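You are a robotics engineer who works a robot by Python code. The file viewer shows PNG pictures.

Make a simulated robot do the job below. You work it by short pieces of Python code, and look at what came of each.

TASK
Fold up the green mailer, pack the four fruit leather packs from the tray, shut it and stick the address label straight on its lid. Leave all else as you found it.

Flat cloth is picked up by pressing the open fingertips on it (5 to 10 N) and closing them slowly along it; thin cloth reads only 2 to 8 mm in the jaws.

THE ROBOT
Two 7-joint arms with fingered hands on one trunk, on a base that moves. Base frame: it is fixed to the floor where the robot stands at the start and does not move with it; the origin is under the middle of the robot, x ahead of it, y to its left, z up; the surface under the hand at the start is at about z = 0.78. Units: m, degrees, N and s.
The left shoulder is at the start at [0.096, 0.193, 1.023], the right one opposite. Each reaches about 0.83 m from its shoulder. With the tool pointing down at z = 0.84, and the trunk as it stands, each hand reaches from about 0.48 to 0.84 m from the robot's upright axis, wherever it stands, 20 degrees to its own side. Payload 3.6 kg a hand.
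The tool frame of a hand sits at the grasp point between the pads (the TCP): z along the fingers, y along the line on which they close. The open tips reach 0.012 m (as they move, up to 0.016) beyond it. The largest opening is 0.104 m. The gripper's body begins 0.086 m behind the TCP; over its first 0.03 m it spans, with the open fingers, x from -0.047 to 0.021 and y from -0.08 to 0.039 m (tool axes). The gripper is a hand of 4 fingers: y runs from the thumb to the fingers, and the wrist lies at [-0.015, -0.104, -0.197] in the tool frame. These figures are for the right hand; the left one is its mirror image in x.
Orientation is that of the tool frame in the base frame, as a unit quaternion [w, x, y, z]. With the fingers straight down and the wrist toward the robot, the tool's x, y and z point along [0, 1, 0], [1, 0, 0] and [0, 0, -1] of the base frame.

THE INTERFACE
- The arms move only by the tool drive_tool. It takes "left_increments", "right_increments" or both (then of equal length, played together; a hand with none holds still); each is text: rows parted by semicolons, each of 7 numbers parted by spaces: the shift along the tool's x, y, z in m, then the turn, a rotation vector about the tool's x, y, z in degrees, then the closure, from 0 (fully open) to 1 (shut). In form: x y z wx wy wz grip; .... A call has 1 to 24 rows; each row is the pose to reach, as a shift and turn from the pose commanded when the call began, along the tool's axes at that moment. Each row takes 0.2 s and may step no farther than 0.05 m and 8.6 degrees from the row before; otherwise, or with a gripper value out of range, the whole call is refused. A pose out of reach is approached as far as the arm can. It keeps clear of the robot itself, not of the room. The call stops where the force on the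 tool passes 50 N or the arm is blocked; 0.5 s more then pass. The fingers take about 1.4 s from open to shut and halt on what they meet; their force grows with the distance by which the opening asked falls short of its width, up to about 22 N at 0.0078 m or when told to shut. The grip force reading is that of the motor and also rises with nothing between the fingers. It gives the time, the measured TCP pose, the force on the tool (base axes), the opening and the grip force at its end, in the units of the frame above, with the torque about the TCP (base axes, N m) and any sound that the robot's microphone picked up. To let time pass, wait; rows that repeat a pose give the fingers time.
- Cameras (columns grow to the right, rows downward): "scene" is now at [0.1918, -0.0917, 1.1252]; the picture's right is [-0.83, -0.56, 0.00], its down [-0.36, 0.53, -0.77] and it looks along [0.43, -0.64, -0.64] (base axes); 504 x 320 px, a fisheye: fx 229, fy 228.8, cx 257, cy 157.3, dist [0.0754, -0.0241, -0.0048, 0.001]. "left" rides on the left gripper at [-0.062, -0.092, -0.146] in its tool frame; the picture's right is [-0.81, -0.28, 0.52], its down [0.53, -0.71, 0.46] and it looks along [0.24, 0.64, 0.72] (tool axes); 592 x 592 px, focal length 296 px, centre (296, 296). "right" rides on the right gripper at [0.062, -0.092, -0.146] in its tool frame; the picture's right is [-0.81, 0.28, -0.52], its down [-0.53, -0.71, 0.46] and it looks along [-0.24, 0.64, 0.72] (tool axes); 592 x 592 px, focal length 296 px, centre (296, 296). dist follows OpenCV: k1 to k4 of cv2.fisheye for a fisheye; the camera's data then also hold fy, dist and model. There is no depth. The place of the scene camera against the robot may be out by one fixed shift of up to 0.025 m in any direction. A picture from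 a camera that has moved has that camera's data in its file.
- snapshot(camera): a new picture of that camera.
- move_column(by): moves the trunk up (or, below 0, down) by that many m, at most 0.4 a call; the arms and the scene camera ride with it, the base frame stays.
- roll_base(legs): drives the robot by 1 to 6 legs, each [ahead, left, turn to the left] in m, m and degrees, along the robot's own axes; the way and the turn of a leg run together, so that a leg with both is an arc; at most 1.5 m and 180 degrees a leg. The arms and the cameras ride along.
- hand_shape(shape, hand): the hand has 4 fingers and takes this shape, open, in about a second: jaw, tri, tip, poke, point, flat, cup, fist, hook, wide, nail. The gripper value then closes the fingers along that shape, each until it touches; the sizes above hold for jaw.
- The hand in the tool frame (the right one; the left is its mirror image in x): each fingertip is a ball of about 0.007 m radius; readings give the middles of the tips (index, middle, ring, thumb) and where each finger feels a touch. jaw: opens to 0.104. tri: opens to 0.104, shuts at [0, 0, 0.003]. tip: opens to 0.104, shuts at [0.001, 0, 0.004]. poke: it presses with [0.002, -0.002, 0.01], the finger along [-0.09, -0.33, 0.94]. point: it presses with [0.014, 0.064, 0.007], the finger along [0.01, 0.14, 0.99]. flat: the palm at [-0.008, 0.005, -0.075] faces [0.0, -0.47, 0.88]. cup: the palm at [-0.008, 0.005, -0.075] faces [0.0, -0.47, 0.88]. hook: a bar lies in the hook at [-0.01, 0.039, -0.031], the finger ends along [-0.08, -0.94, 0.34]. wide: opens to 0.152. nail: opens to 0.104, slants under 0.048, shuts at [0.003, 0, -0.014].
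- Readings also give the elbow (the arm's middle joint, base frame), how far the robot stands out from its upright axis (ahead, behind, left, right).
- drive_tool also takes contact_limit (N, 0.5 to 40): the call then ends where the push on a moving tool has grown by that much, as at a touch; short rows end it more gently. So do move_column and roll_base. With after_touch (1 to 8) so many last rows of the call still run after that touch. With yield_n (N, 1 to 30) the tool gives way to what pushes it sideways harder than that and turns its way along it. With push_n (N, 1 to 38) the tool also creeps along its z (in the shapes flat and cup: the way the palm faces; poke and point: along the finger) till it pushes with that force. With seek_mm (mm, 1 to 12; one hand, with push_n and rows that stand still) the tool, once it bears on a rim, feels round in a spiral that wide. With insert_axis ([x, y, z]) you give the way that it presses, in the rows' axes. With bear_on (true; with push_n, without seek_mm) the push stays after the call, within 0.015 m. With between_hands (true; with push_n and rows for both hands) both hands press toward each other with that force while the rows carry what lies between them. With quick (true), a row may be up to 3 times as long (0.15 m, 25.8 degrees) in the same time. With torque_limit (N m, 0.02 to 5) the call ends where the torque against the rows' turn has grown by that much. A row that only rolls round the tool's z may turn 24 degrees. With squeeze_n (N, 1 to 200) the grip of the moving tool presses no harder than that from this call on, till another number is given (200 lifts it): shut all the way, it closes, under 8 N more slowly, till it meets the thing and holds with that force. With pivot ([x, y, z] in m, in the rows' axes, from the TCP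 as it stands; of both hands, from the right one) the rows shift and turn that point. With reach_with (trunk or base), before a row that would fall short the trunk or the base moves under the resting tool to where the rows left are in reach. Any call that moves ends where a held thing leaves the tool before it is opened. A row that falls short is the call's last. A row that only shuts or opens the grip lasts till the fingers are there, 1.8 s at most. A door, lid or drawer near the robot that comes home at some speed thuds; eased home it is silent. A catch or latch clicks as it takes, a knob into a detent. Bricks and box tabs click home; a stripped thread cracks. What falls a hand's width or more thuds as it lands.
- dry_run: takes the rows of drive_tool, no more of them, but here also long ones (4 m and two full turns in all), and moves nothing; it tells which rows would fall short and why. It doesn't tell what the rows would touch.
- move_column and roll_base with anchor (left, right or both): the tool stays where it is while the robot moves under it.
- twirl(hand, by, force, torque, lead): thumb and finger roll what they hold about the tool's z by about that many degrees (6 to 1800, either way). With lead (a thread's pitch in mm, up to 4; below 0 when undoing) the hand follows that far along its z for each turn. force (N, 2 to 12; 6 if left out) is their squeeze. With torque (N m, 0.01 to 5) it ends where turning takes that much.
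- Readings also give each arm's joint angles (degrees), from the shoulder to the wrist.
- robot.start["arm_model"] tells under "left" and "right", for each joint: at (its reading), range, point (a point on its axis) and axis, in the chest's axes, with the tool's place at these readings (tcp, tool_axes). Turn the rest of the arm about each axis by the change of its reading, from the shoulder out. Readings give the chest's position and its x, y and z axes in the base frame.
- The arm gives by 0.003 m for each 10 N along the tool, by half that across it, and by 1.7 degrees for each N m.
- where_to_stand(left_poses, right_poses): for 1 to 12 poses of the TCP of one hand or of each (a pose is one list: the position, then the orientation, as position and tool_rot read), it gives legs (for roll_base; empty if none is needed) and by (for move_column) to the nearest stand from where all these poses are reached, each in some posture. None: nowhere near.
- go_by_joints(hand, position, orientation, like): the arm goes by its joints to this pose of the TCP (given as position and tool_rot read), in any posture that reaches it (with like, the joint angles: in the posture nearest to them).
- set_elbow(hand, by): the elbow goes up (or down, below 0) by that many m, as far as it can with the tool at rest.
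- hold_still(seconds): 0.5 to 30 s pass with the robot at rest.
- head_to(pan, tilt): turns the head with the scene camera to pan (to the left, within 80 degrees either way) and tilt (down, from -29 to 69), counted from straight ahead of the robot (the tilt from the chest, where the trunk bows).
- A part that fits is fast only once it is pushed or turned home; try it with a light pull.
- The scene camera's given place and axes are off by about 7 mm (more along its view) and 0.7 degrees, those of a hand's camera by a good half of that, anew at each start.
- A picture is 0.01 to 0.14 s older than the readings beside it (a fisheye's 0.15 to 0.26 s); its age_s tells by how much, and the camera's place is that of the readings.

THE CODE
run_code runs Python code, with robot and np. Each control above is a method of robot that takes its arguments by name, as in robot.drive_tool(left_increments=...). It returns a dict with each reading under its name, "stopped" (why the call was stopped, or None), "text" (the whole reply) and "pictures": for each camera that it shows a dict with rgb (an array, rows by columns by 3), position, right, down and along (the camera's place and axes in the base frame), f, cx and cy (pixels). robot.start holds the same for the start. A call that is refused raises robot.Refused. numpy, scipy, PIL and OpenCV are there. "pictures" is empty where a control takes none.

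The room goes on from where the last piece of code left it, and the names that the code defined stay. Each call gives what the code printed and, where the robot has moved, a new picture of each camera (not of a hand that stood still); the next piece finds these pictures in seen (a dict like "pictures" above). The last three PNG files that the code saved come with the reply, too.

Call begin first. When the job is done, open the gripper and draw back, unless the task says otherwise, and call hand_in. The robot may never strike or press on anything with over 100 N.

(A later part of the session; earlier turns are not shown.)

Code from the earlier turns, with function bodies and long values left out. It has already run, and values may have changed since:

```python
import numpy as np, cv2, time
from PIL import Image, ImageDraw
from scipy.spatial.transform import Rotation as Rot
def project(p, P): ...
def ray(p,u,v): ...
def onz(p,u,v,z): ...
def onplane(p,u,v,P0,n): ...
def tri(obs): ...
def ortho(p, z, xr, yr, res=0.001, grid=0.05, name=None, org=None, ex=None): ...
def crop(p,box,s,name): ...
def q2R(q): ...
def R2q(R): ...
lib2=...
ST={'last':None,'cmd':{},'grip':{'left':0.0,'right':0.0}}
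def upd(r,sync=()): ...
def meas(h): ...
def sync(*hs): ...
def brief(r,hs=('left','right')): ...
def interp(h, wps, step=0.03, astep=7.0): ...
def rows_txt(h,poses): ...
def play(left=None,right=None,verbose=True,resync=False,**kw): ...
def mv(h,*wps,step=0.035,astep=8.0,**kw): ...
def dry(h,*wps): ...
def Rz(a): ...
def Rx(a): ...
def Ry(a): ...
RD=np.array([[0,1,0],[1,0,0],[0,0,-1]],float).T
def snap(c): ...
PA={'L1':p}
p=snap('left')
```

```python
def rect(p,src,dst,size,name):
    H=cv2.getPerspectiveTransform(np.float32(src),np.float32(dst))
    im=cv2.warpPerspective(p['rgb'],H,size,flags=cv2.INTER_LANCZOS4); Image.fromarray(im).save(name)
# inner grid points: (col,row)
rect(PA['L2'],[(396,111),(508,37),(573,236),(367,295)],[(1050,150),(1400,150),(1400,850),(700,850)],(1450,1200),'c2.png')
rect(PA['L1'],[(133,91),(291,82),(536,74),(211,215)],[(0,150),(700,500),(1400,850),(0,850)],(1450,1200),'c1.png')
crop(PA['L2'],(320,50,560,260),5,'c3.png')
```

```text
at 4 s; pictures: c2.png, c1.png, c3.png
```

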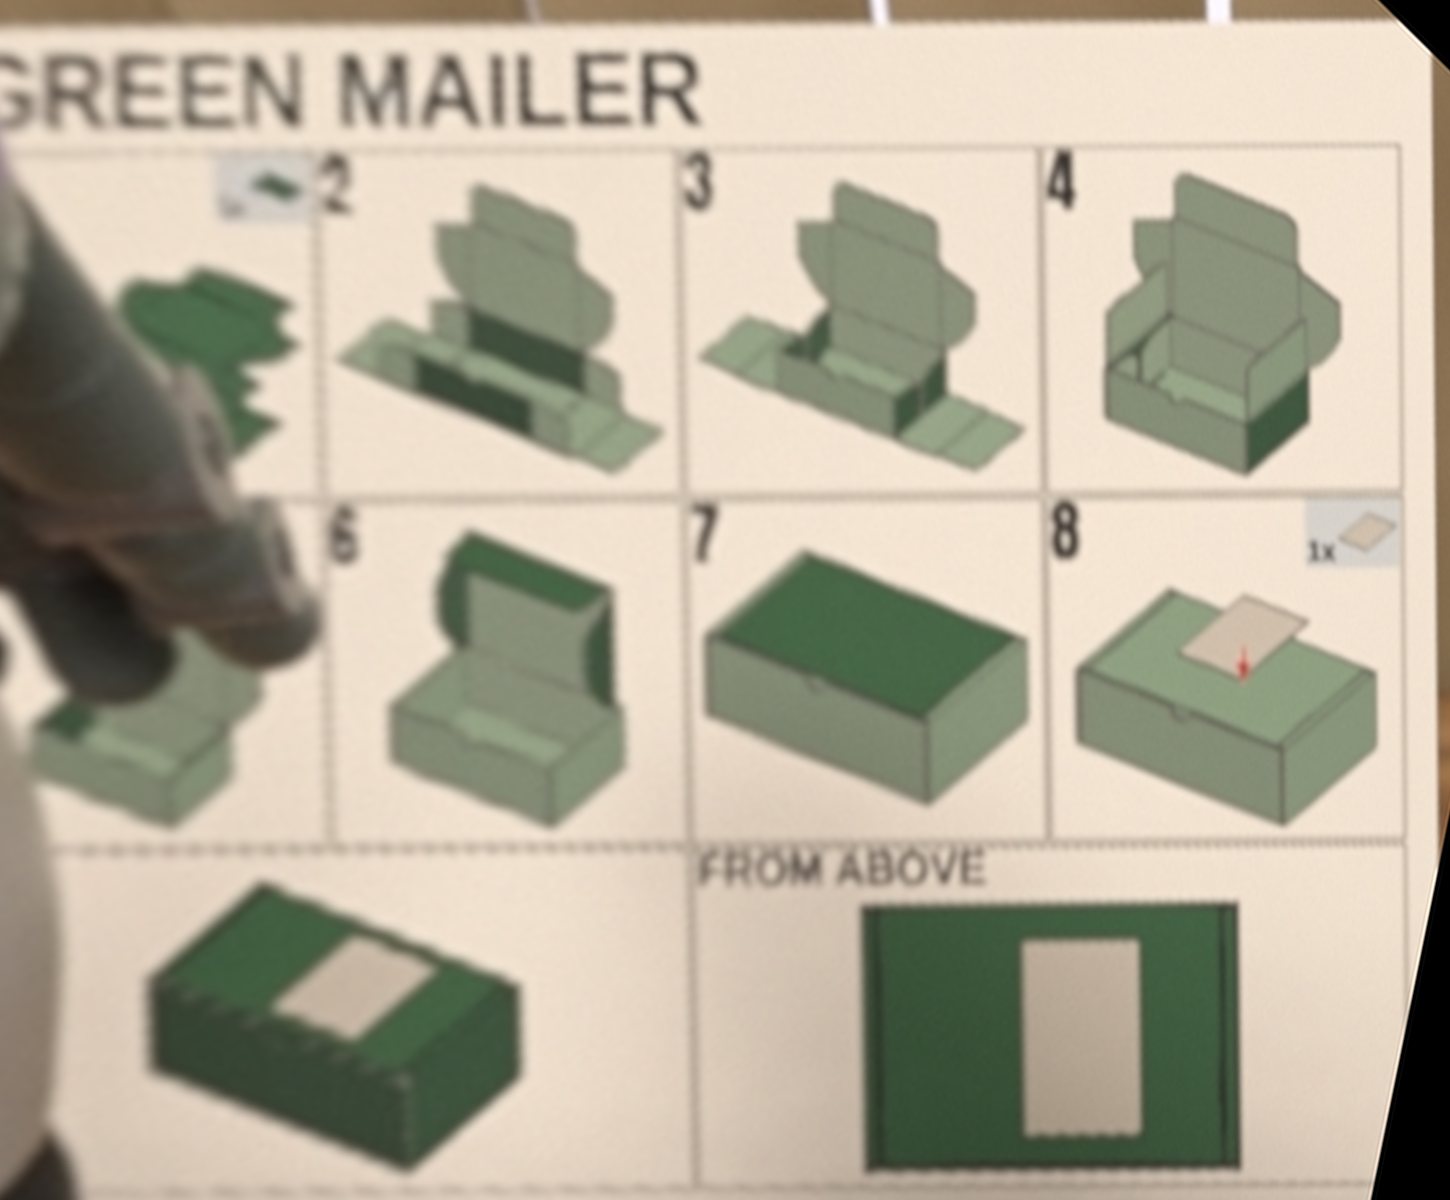

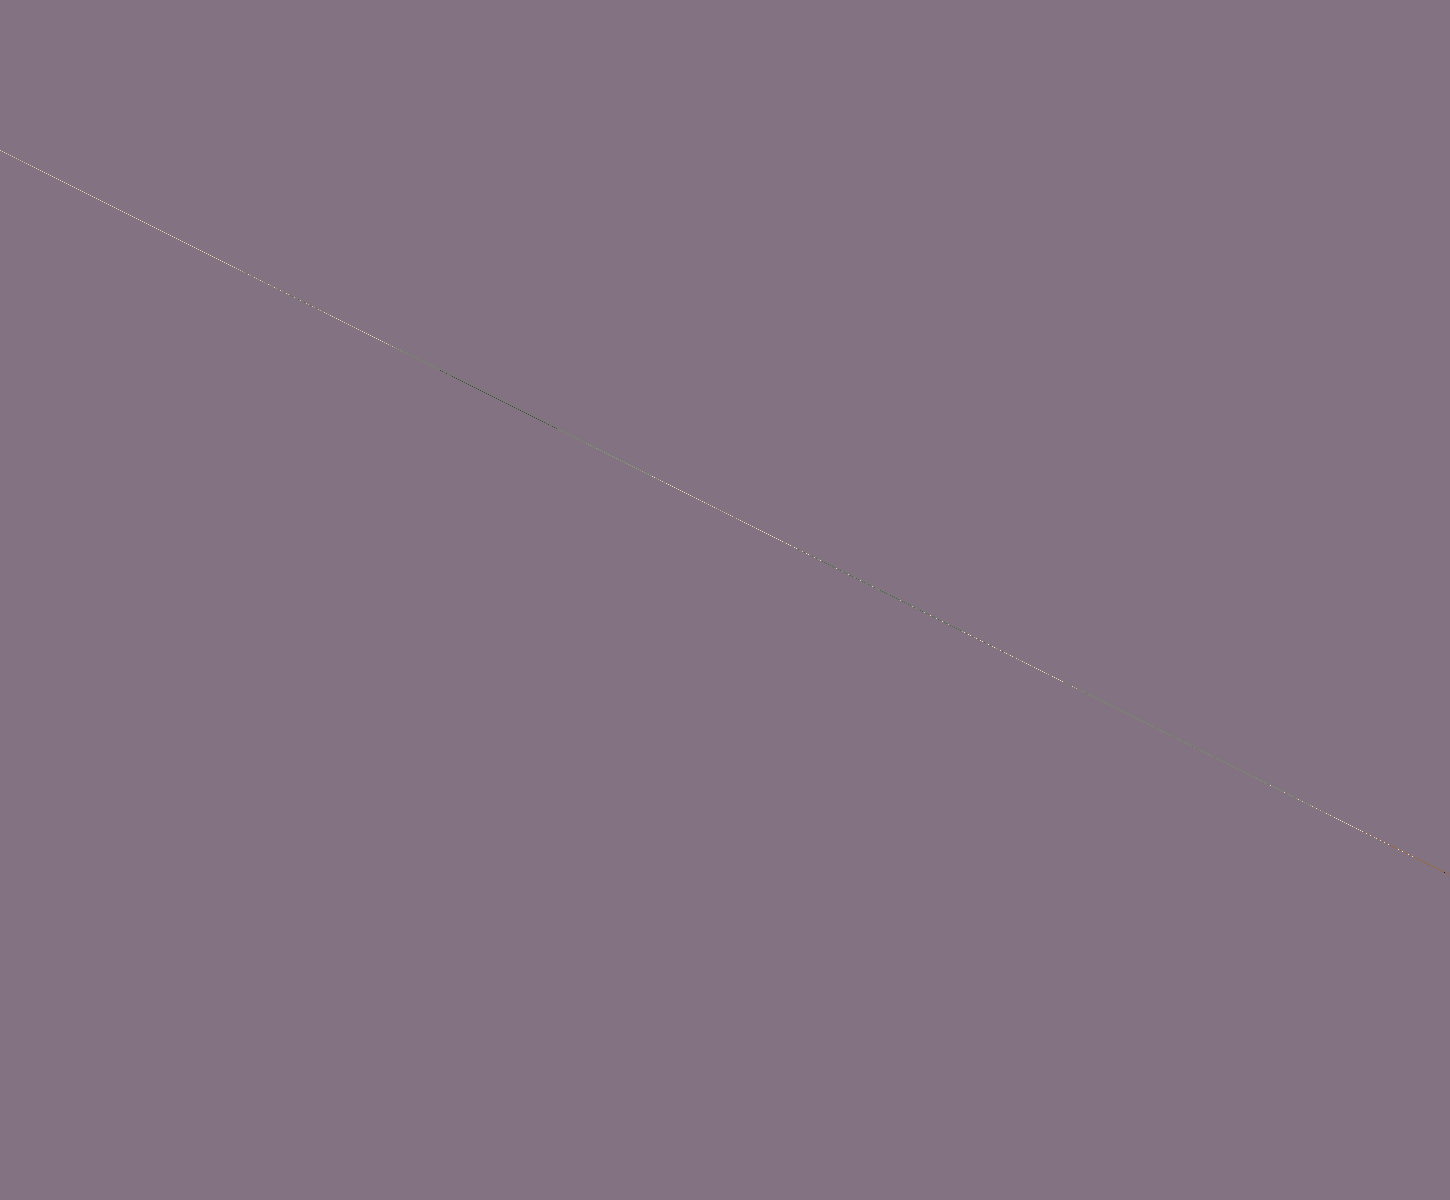

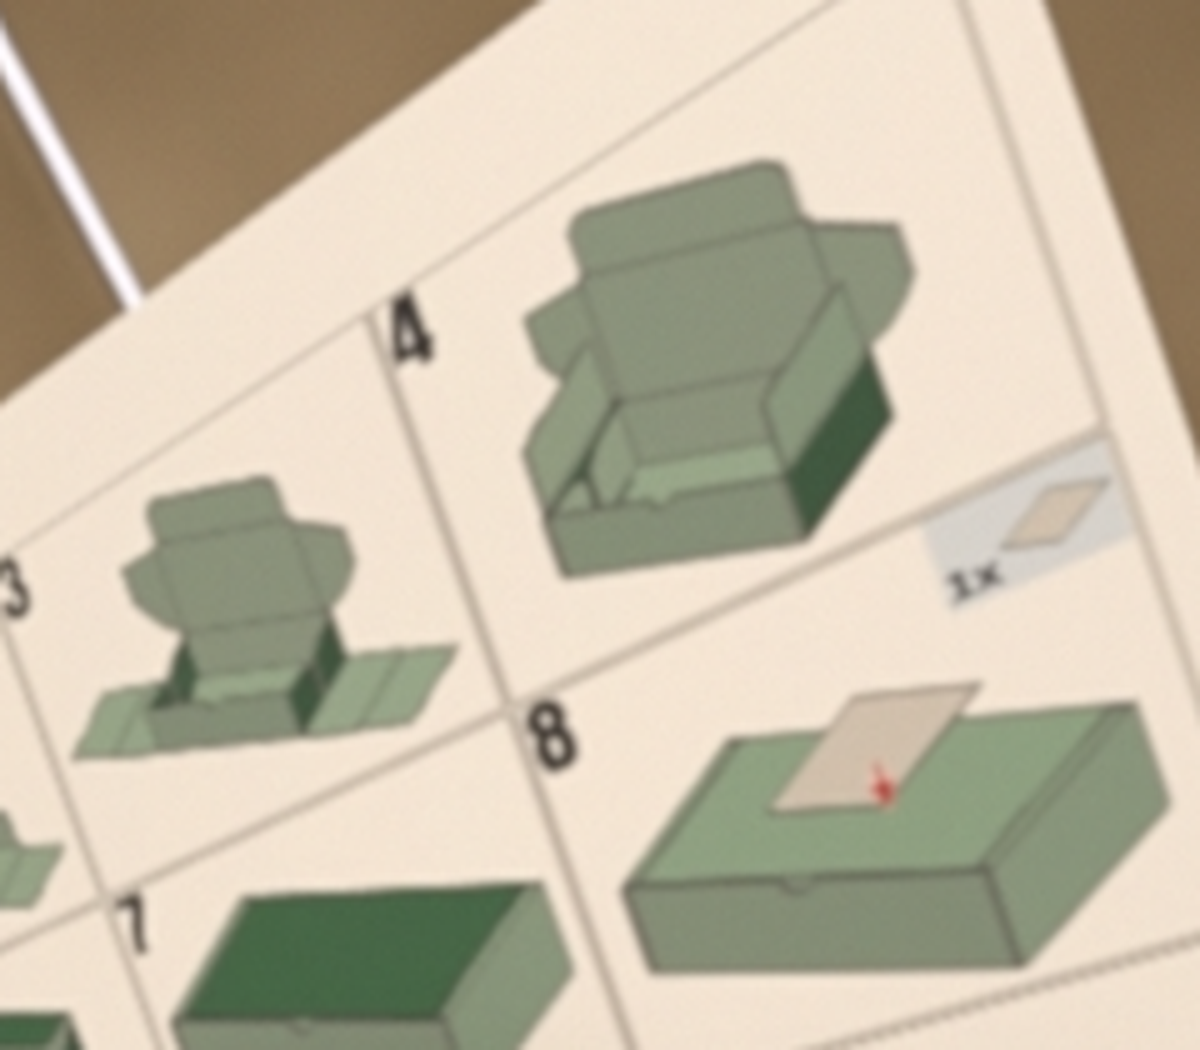

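```python
r=mv('left',([0.55,0.20,1.05],RD))
ims=[]
for pan,tilt in [(0,20),(-35,20),(-20,65),(50,40)]:
    r=robot.head_to(pan=pan,tilt=tilt); upd(r)
    p=snap('scene'); PA[f'H{pan}']=p; ims.append(p['rgb'])
    print(p['position'],p['along'])
big=np.vstack([np.hstack(ims[:2]),np.hstack(ims[2:])])
Image.fromarray(big).resize((1512,960),Image.LANCZOS).save('around.png')
r=robot.head_to(pan=-32,tilt=30); upd(r); print(r['text'])
```

```text
t=6.3 stopped=None
 left: p=[0.5527, 0.2005, 1.0491] F=[0.0, 1.2, 0.5] M=[-0.01, -0.03, 0.07] gap=0.1036 gf=0.0 q=[141.9, 49.9, -66.4, 103.5, 77.7, -99.4, 49.8]
  left err mm [ 2.7  0.5 -0.9] deg 0.2
[ 0.2548 -0.      1.1643] [ 9.392e-01 -4.000e-04 -3.435e-01]
[ 0.2323 -0.0714  1.1643] [ 0.7686 -0.5396 -0.3436]
[ 0.2008 -0.0254  1.082 ] [ 0.397  -0.1439 -0.9065]
[0.2016 0.0844 1.1229] [ 0.4927  0.5852 -0.6441]
clock: 14.7
left_position: [0.5526, 0.2004, 1.0494]
left_tool_rot: [-0.001, 0.706, 0.708, 0.0]
left_force: [-0.2, -0.3, -0.1]
left_moment: [0.01, 0.02, -0.01]
left_finger_gap: 0.1036
left_grip_force: 0.0
left_shape: jaw
left_fingertips: [[-0.0056, 0.0582, 0.0027], [0.0108, 0.0585, 0.0036], [0.0282, 0.0596, 0.0], [-0.0003, -0.0592, 0.0013]]
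left_joint angles: [142.0, 49.8, -66.4, 103.4, 77.8, -99.5, 49.7]
left_elbow: [0.3059, 0.4171, 1.0908]
right_position: [0.2799, -0.3959, 1.0741]
right_tool_rot: [-0.001, 0.707, 0.707, 0.0]
right_force: [0.0, 0.1, -0.1]
right_moment: [-0.01, -0.01, -0.04]
right_finger_gap: 0.1035
right_grip_force: 0.1
right_shape: jaw
right_fingertips: [[0.0058, 0.0579, 0.0031], [-0.0111, 0.0592, 0.004], [-0.0285, 0.0594, -0.0001], [0.0004, -0.0589, 0.0022]]
right_joint angles: [-22.6, 80.5, 127.5, 122.3, 108.8, -115.3, 27.3]
right_elbow: [0.0599, -0.5023, 1.0222]
trunk travel left (down, up): [-0.25, 0.286]
robot x, y, heading: [-0.0026, -0.0032, -0.3]
stands out: [0.628, 0.292, 0.489, 0.57]
chest position: [0.08, 0.0006, 1.0322]
chest axes: [[0.8002, 0.0, -0.5997], [0.0, 1.0, 0.0], [0.5997, 0.0, 0.8002]]
head pan, tilt: [-32.0, 30.0]
at 15 s; pictures: scene, left, around.png
```

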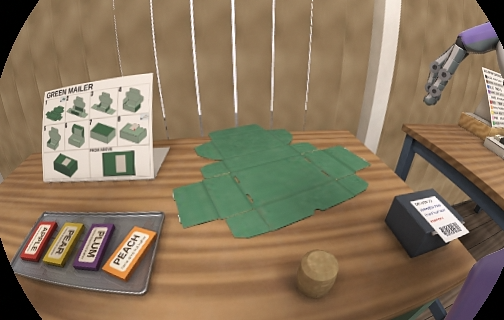

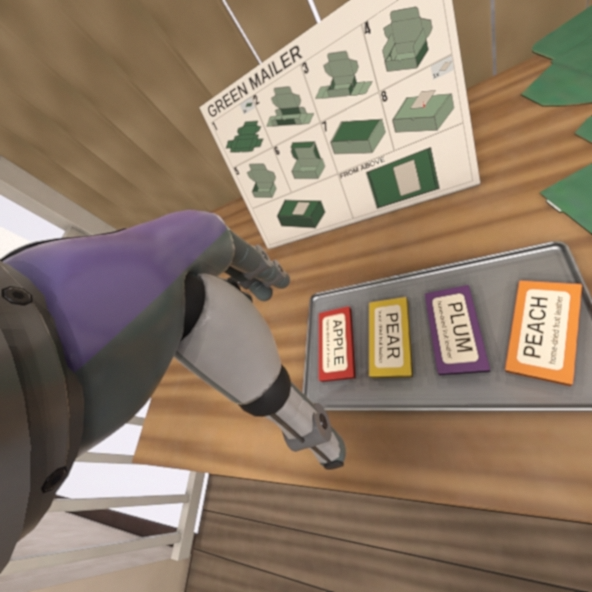

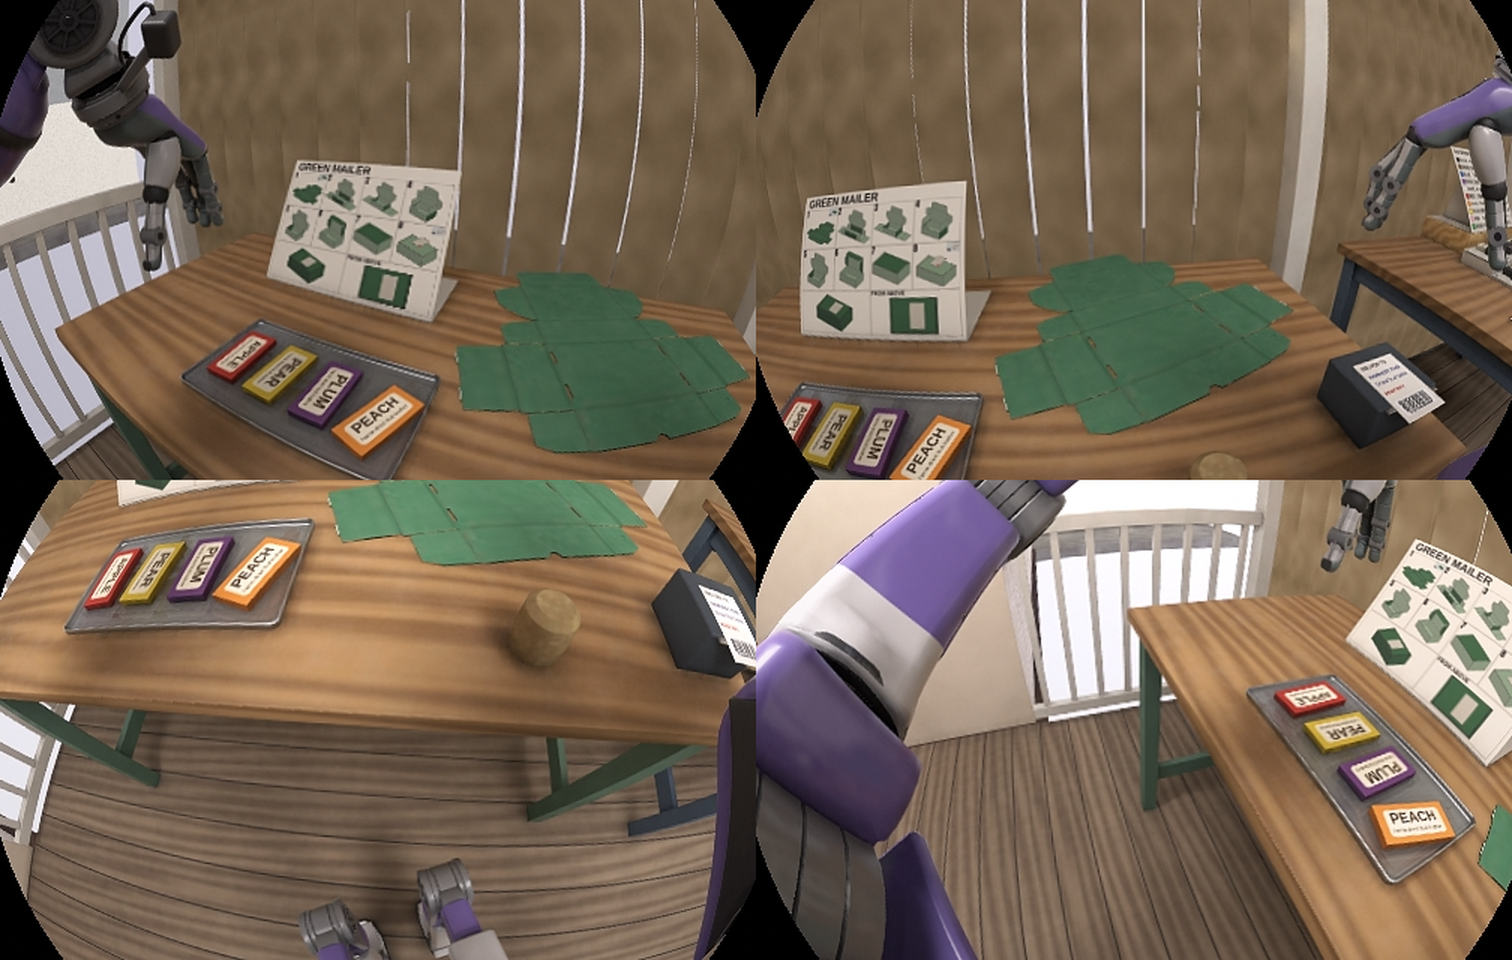

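```python
r=mv('right',([0.45,-0.50,1.03],RD),([0.62,-0.55,1.0],RD))
p=snap('right'); PA['R1']=p
ortho(p,0.78,(0.4,1.1),(-0.75,-0.05),0.0006,name='o1.png')
```

```text
t=17.5 stopped=None
 right: p=[0.6207, -0.55, 0.9999] F=[-0.2, -0.1, -0.3] M=[0.01, -0.02, -0.03] gap=0.1035 gf=0.0 q=[-35.0, 123.8, 102.8, 35.7, 86.4, -80.0, -21.3]
  right err mm [ 0.7  0.  -0.1] deg 0.2
at 17 s; pictures: scene, right, o1.png
```

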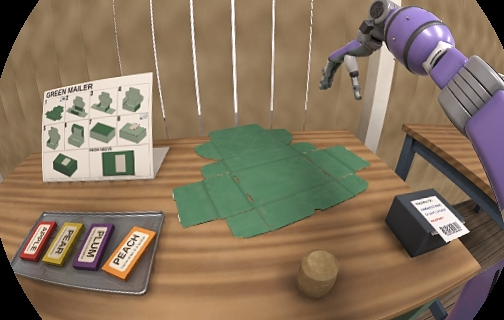

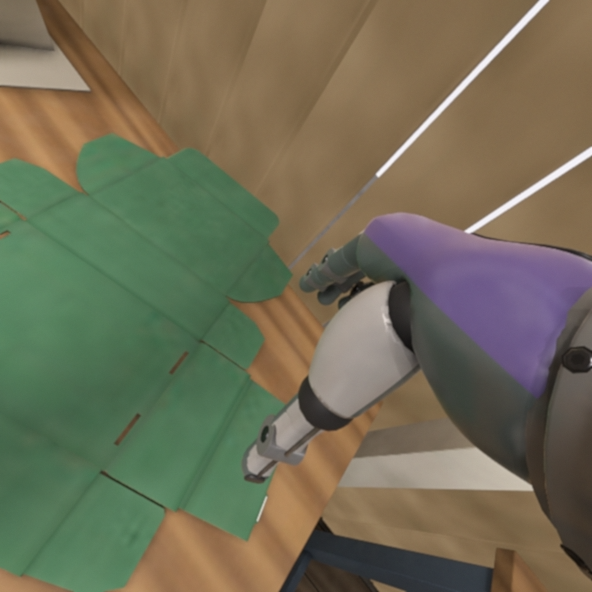

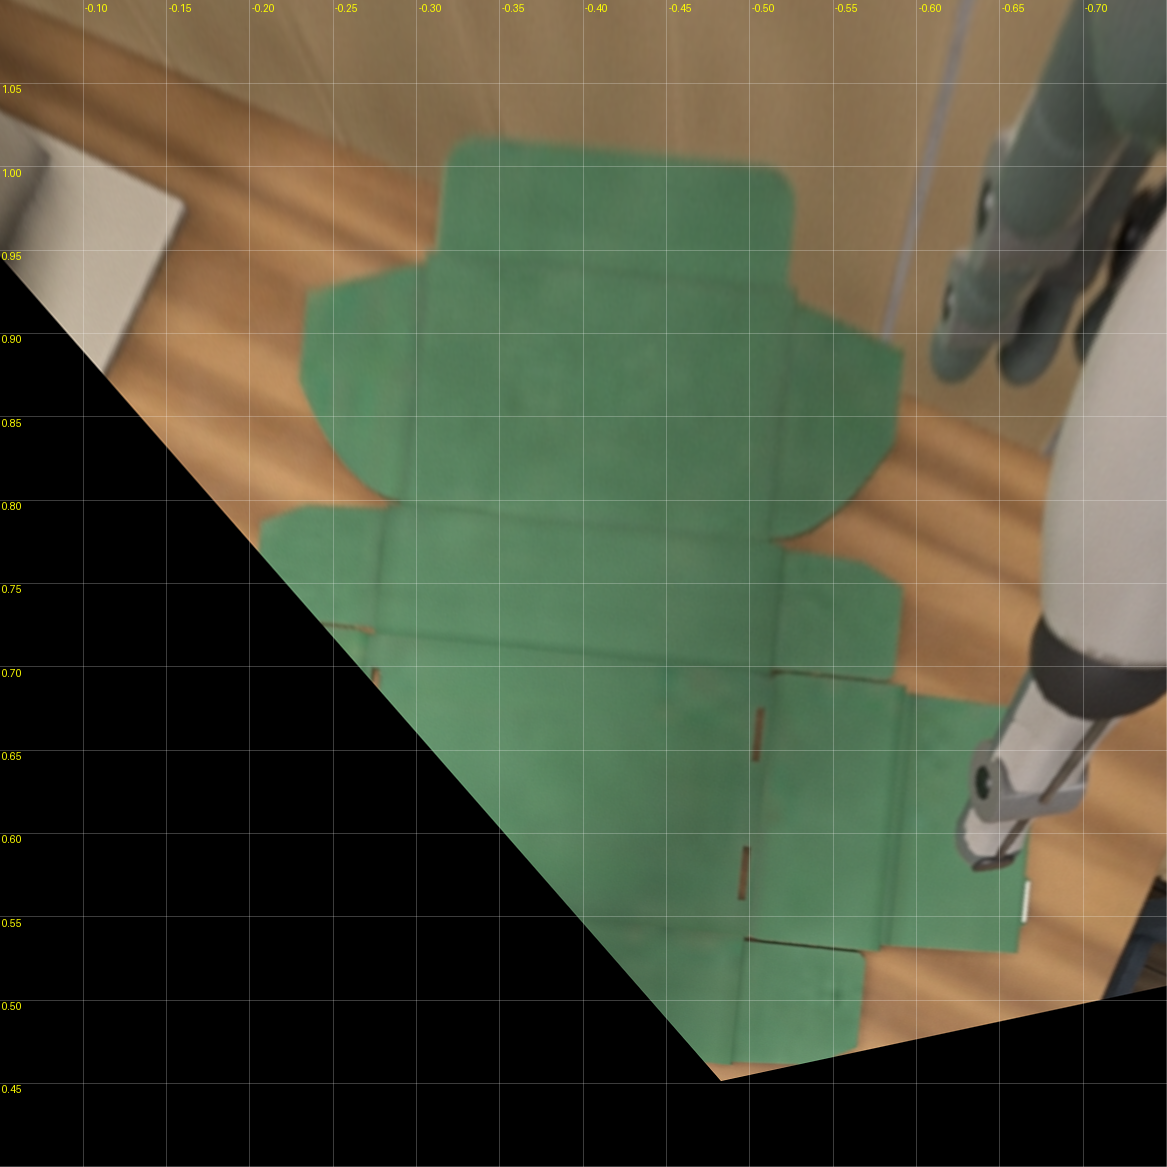

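```python
for yaw,pit in [(-110,0),(-130,0),(-90,0)]:
    print(yaw,dry('left',([0.45,0.35,1.0],Rz(yaw/2)@RD),([0.42,0.25,1.0],Rz(yaw)@RD)))
```

```text
-110 every row is in reach
left fingertips at the last pose, as now bent (base frame): [[0.396, 0.199, 0.996], [0.412, 0.192, 0.995], [0.428, 0.185, 0.999], [0.442, 0.307, 0.997]]
-130 every row is in reach
left fingertips at the last pose, as now bent (base frame): [[0.38, 0.211, 0.996], [0.392, 0.199, 0.995], [0.405, 0.187, 0.999], [0.46, 0.296, 0.997]]
-90 every row is in reach
left fingertips at the last pose, as now bent (base frame): [[0.416, 0.193, 0.996], [0.433, 0.192, 0.995], [0.45, 0.191, 0.999], [0.422, 0.31, 0.997]]
at 17 s; pictures: scene
```

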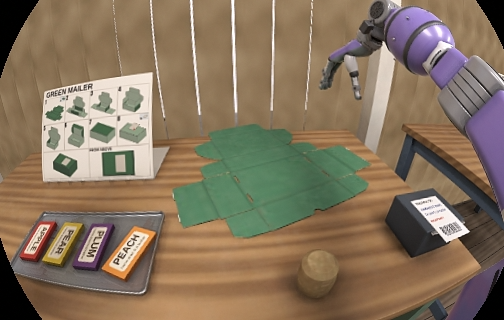

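```python
sync()
r=mv('left',([0.45,0.35,1.03],Rz(-55)@RD),([0.36,0.30,1.0],Rz(-110)@RD))
p=snap('left'); PA['Lb']=p
```

```text
t=20.7 stopped=None
 left: p=[0.3605, 0.3019, 0.9993] F=[-0.4, 0.3, 0.8] M=[0.0, 0.01, 0.0] gap=0.1036 gf=0.0 q=[122.2, 77.0, -51.6, 105.4, 138.0, -109.9, -61.5]
  left err mm [ 0.5  1.9 -0.7] deg 0.2
at 21 s; pictures: scene, left
```

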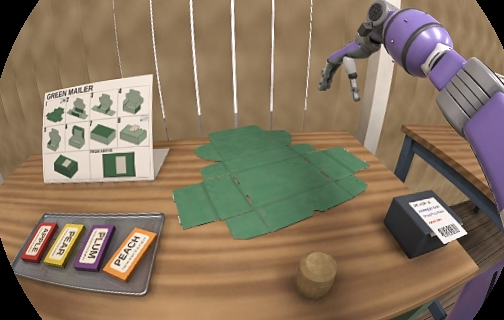

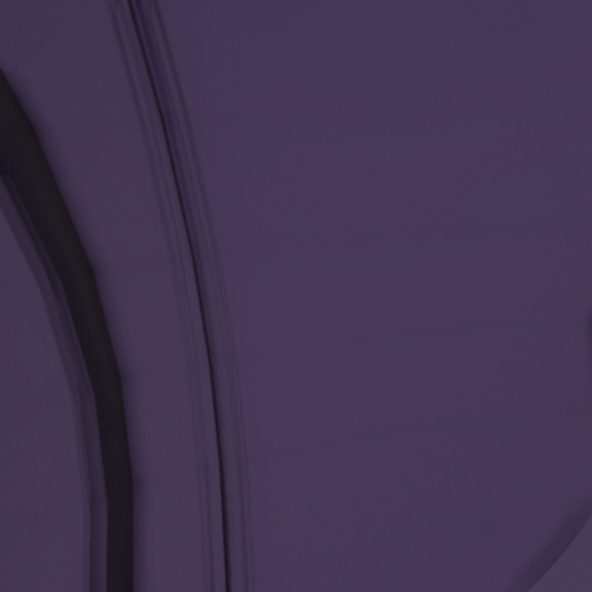

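```python
r=mv('left',([0.45,0.35,1.03],Rz(-55)@RD),([0.55,0.25,1.05],RD))
ims=[]
for pan,tilt in [(0,69),(-70,69),(70,69),(-78,35)]:
    r=robot.head_to(pan=pan,tilt=tilt); upd(r)
    p=snap('scene'); PA[f'Hd{pan}']=p; ims.append(p['rgb'])
    print(p['position'],p['along'])
big=np.vstack([np.hstack(ims[:2]),np.hstack(ims[2:])])
Image.fromarray(big).resize((1512,960),Image.LANCZOS).save('around.png')
r=robot.head_to(pan=-32,tilt=35); upd(r)
```

```text
t=24.0 stopped=None
 left: p=[0.5487, 0.2511, 1.0502] F=[0.0, 0.3, 0.4] M=[-0.01, -0.01, -0.01] gap=0.1036 gf=0.0 q=[135.7, 56.2, -61.0, 103.4, 76.7, -98.7, 42.2]
  left err mm [-1.3  1.1  0.2] deg 0.2
[1.9520e-01 1.0000e-04 1.0904e+00] [ 3.629e-01  3.000e-04 -9.318e-01]
[ 0.1505 -0.0638  1.0903] [ 0.1243 -0.3407 -0.9319]
[0.1505 0.0638 1.0903] [ 0.1243  0.3403 -0.9321]
[ 0.1512 -0.1126  1.1458] [ 0.1708 -0.8008 -0.5741]
at 34 s; pictures: scene, left, around.png
```

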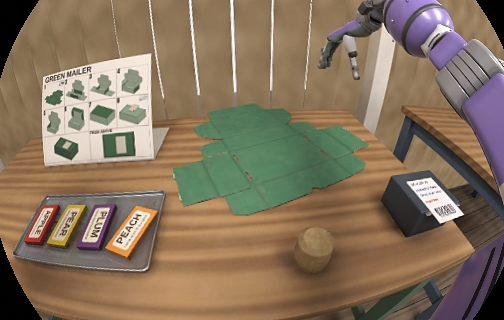

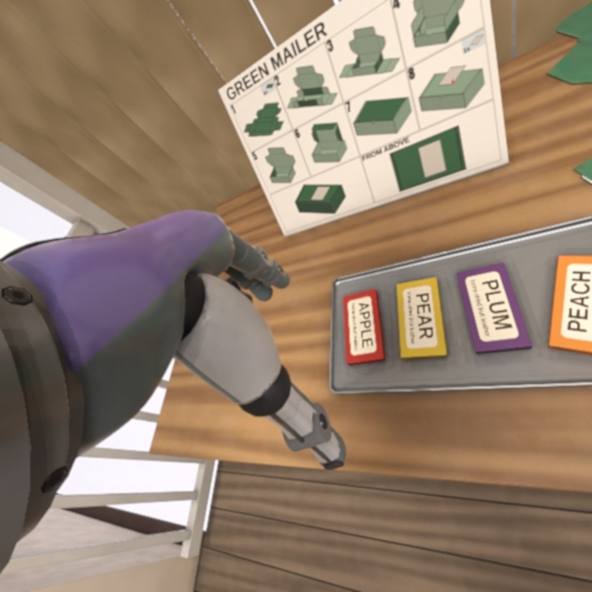

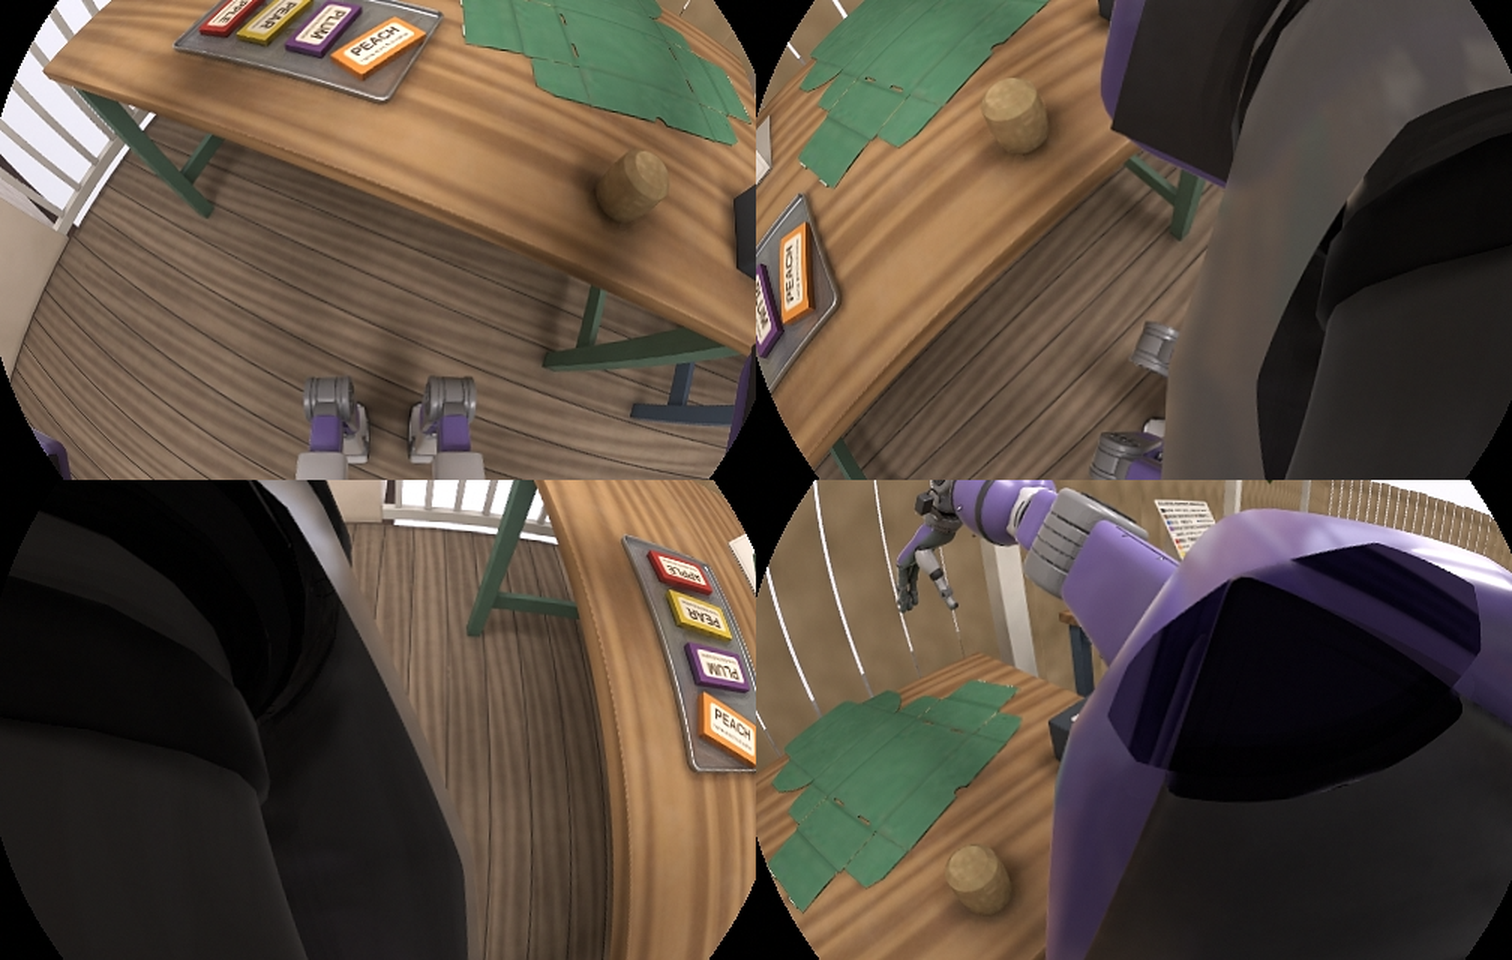

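```python
p=PA['Hd0']
print('leg R',onz(p,548/1.5,362/1.5,0),'leg L',onz(p,210/1.5,215/1.5,0), 'blue',onz(p,632/1.5,412/1.5,0))
for u,v in [(50,70),(380,205),(750,345)]: print(onz(p,u/1.5,v/1.5,0.78))
print('knee',onz(p,475/1.5,378/1.5,0.42))
r=mv('left',([0.50,0.0,1.02],Rz(-20)@RD),([0.48,-0.10,0.96],Rz(-25)@RD))
PA['L3']=snap('left')
r=mv('left',([0.50,-0.14,0.88],Rz(-25)@RD))
PA['L4']=snap('left')
```

```text
leg R [ 0.17954973 -0.52910025  0.        ] leg L [0.70385553 0.66072519 0.        ] blue [-0.03804274 -0.8589508   0.        ]
[0.69742675 0.71969547 0.78      ]
[0.34956979 0.00577203 0.78      ]
[ 0.16519392 -0.47099228  0.78      ]
knee [ 0.16531828 -0.17074931  0.42      ]
t=37.0 stopped=None
 left: p=[0.4806, -0.0995, 0.9569] F=[0.8, 1.3, 1.2] M=[-0.02, 0.0, 0.0] gap=0.1036 gf=0.1 q=[130.8, 12.9, -72.8, 108.7, 65.7, -92.8, 67.1]
  left err mm [ 0.6  0.5 -3.1] deg 0.3
t=38.0 stopped=None
 left: p=[0.4995, -0.1404, 0.8783] F=[0.0, 0.7, 0.6] M=[0.03, -0.01, 0.01] gap=0.1036 gf=0.1 q=[123.1, 7.1, -80.1, 102.2, 55.0, -86.2, 67.7]
  left err mm [-0.5 -0.4 -1.7] deg 0.3
at 38 s; pictures: scene, left
```

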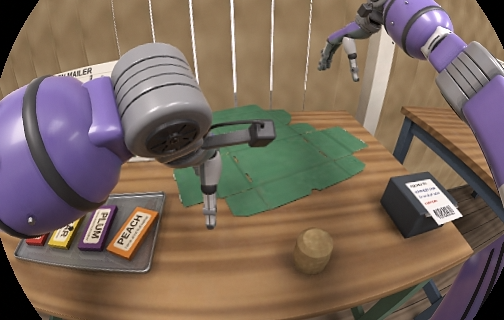

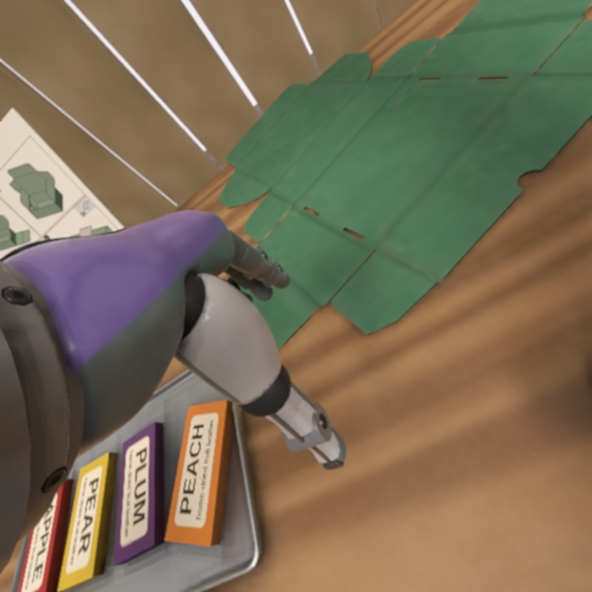

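```python
crop(PA['L4'],(260,130,592,370),4,'a.png')
crop(PA['L3'],(200,80,592,400),3.5,'b.png')
ortho(PA['L4'],0.78,(0.42,0.85),(-0.7,-0.05),0.0005,name='c.png')
```

```text
at 38 s; pictures: a.png, b.png, c.png
```

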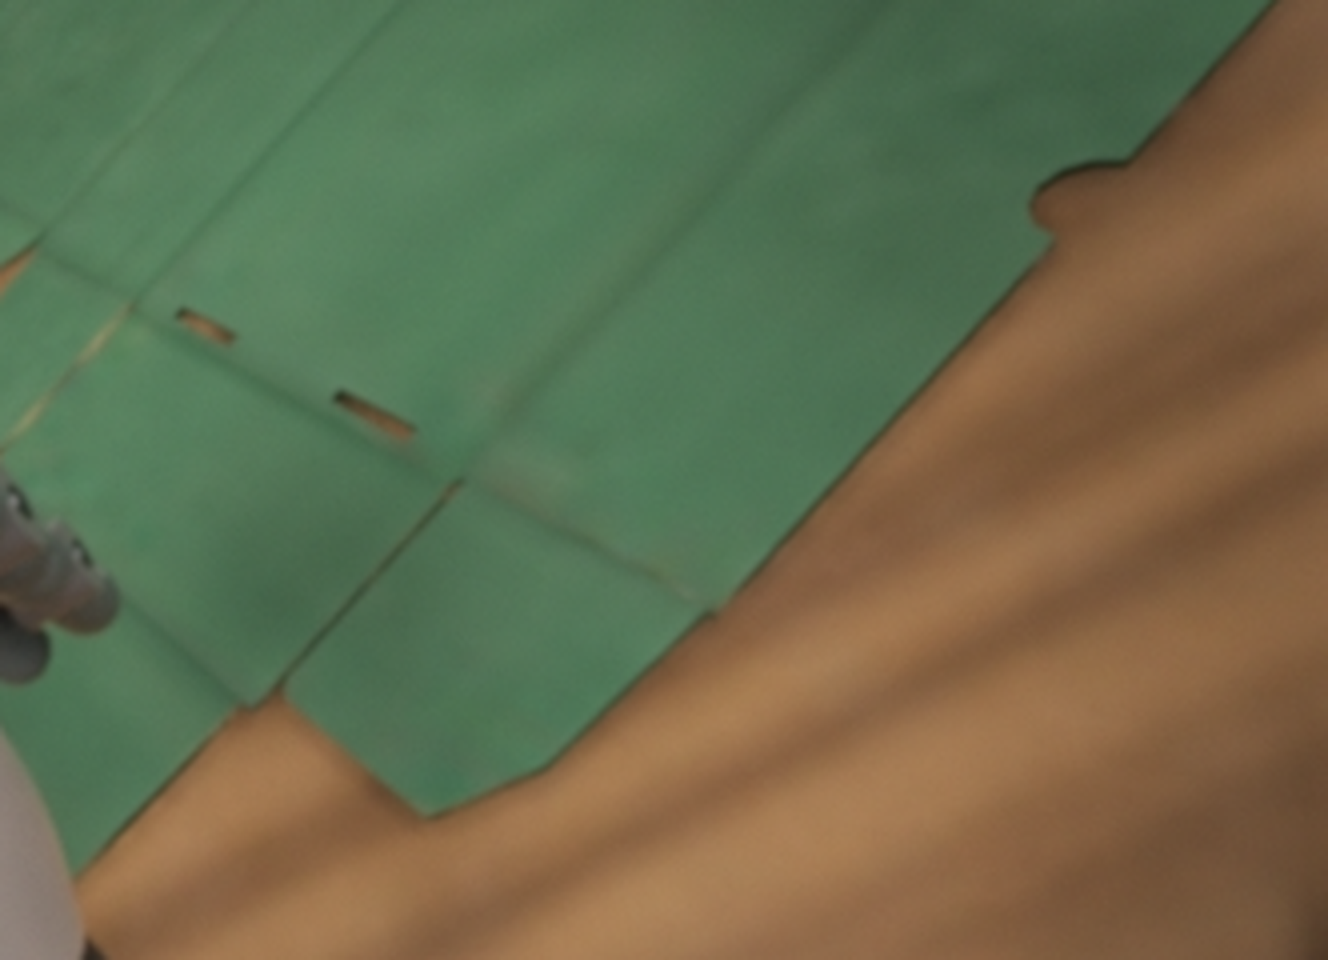

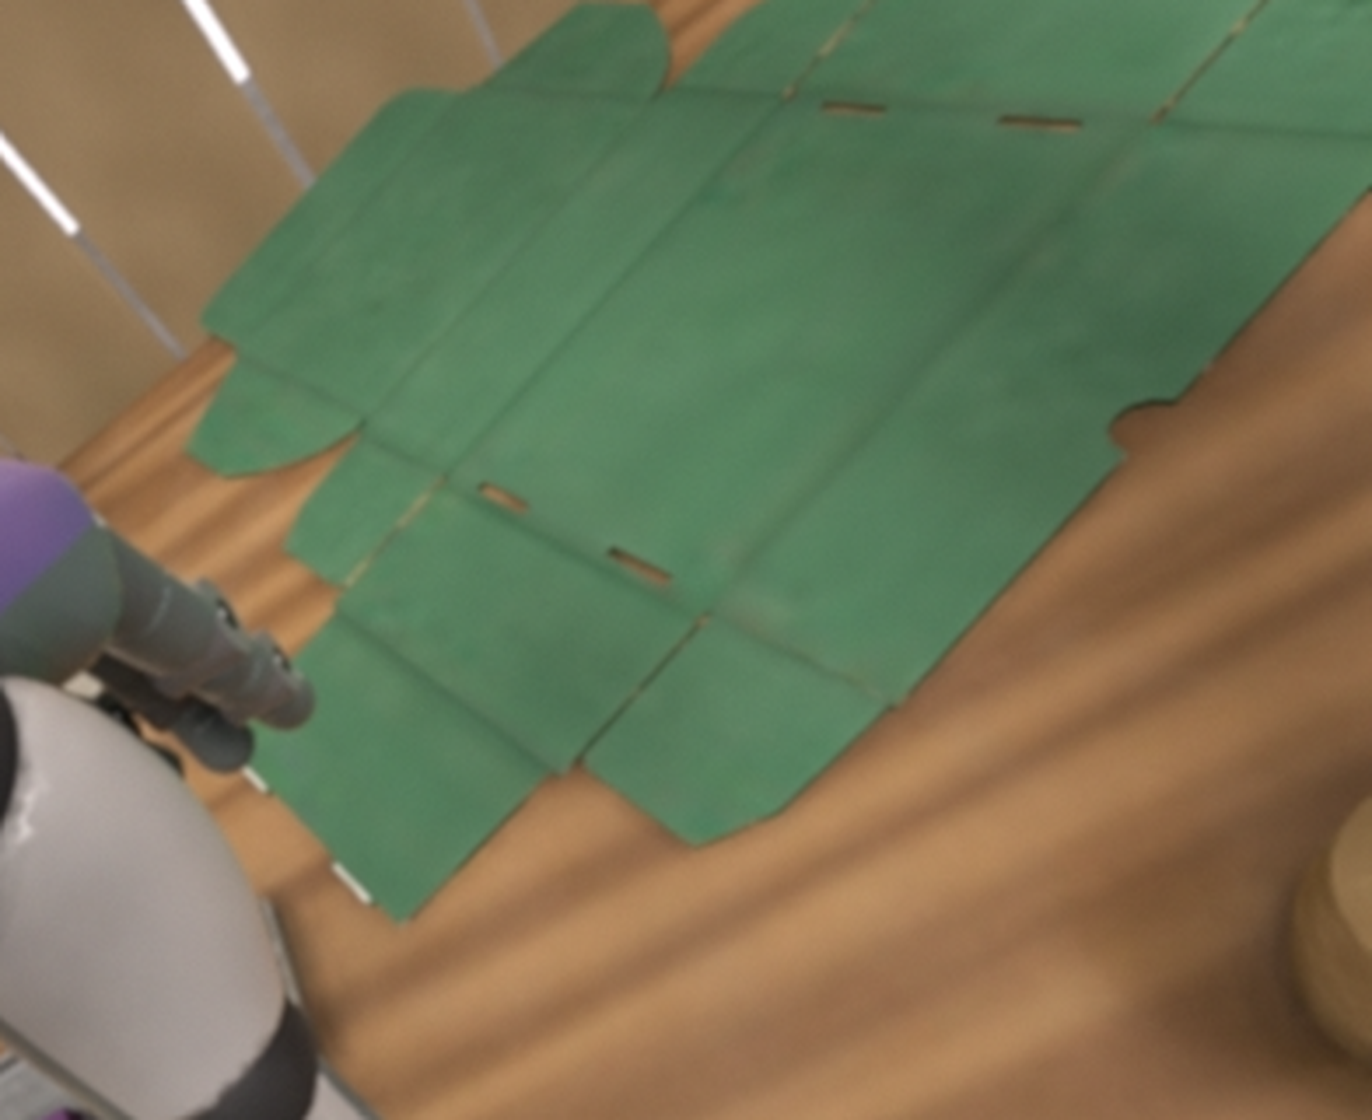

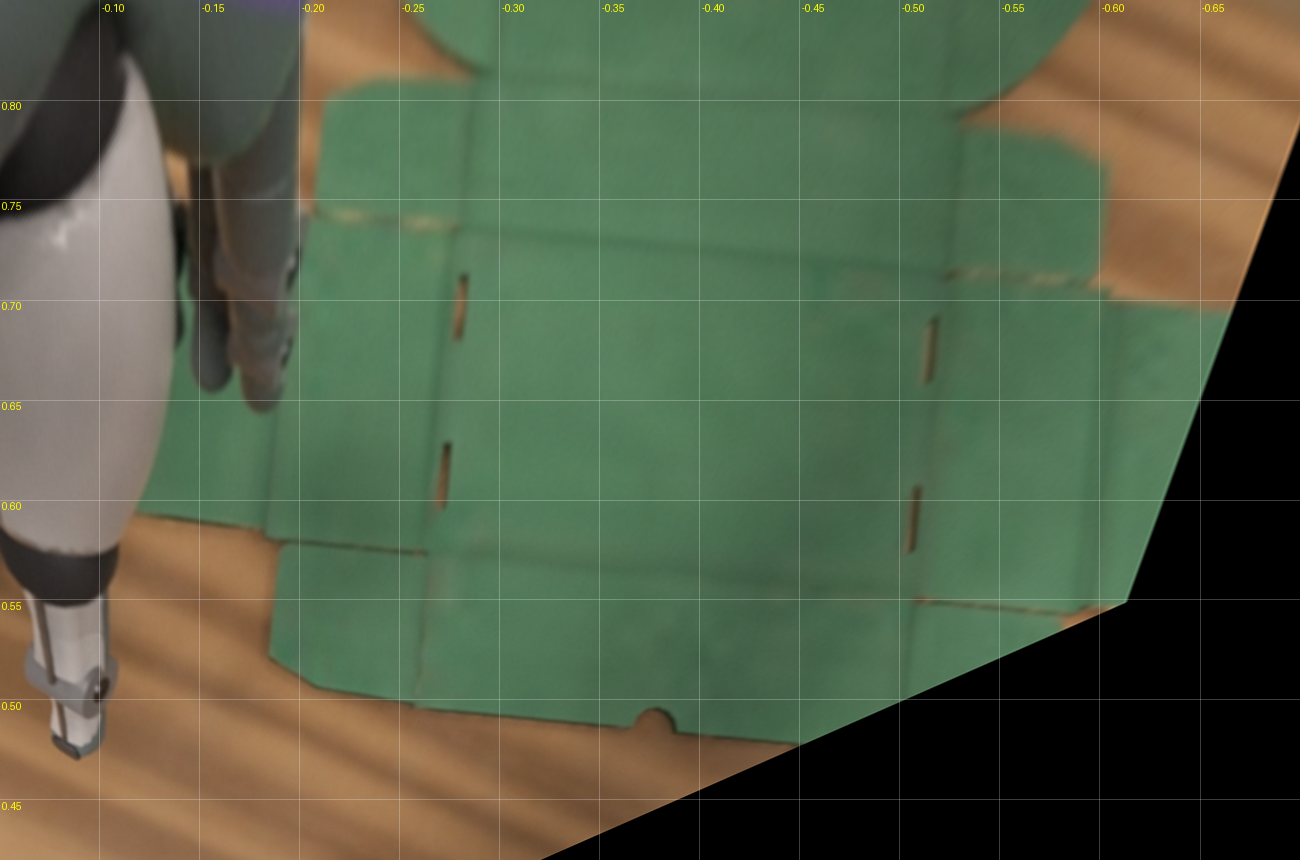

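```python
play(left=interp('left',[([0.50,-0.10,1.02],Rz(-20)@RD),([0.52,0.22,1.05],Rz(-10)@RD)]),right=interp('right',[([0.55,-0.40,1.05],RD),([0.52,-0.24,1.05],Rz(10)@RD)]))
r=robot.roll_base(legs=[[0,-0.13,0],[0,0,-22.5],[0.05,0,0]]); upd(r,('left','right'))
print(r['text'])
r=robot.head_to(pan=0,tilt=40); upd(r,('left','right'))
```

```text
t=41.6 stopped=None
 left: p=[0.5189, 0.2208, 1.0504] F=[-0.2, -0.4, 0.1] M=[0.0, 0.04, -0.03] gap=0.1036 gf=0.1 q=[137.0, 58.3, -61.5, 109.7, 83.8, -95.2, 39.6]
 right: p=[0.5186, -0.2405, 1.0484] F=[-0.6, 0.4, -0.4] M=[0.01, 0.01, -0.01] gap=0.1035 gf=0.1 q=[-36.5, 117.9, 109.8, 109.4, 86.1, -91.3, 37.5]
  left err mm [-1.1  0.8  0.4] deg 0.5
  right err mm [-1.4 -0.5 -1.6] deg 0.7
clock: 45.4
left_position: [0.6101, -0.1438, 1.0493]
left_tool_rot: [0.003, 0.878, 0.479, -0.001]
left_force: [0.0, -1.0, 0.4]
left_moment: [0.02, 0.03, 0.01]
left_finger_gap: 0.1036
left_grip_force: 0.1
left_shape: jaw
left_fingertips: [[-0.0056, 0.0582, 0.0027], [0.0108, 0.0585, 0.0036], [0.0282, 0.0596, 0.0], [-0.0003, -0.0592, 0.0013]]
left_joint angles: [137.0, 58.3, -61.5, 109.8, 83.7, -95.3, 39.7]
left_elbow: [0.4695, 0.1585, 1.0857]
right_position: [0.4342, -0.57, 1.0469]
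right_tool_rot: [0.004, 0.782, 0.624, -0.002]
right_force: [0.0, -0.4, -0.8]
right_moment: [0.02, 0.0, 0.01]
right_finger_gap: 0.1035
right_grip_force: 0.0
right_shape: jaw
right_fingertips: [[0.0058, 0.0579, 0.0031], [-0.0111, 0.0592, 0.004], [-0.0285, 0.0594, -0.0001], [0.0004, -0.0589, 0.0022]]
right_joint angles: [-36.5, 117.9, 109.7, 109.4, 86.1, -91.3, 37.5]
right_elbow: [0.1058, -0.6677, 1.0956]
trunk travel left (down, up): [-0.262, 0.274]
robot x, y, heading: [0.0456, -0.1484, -22.5]
stands out: [0.598, 0.29, 0.519, 0.527]
chest position: [0.1189, -0.1787, 1.0456]
chest axes: [[0.7458, -0.3084, -0.5905], [0.3821, 0.9241, 0.0], [0.5457, -0.2256, 0.807]]
head pan, tilt: [-32.0, 35.1]
at 47 s; pictures: scene, right, left
```

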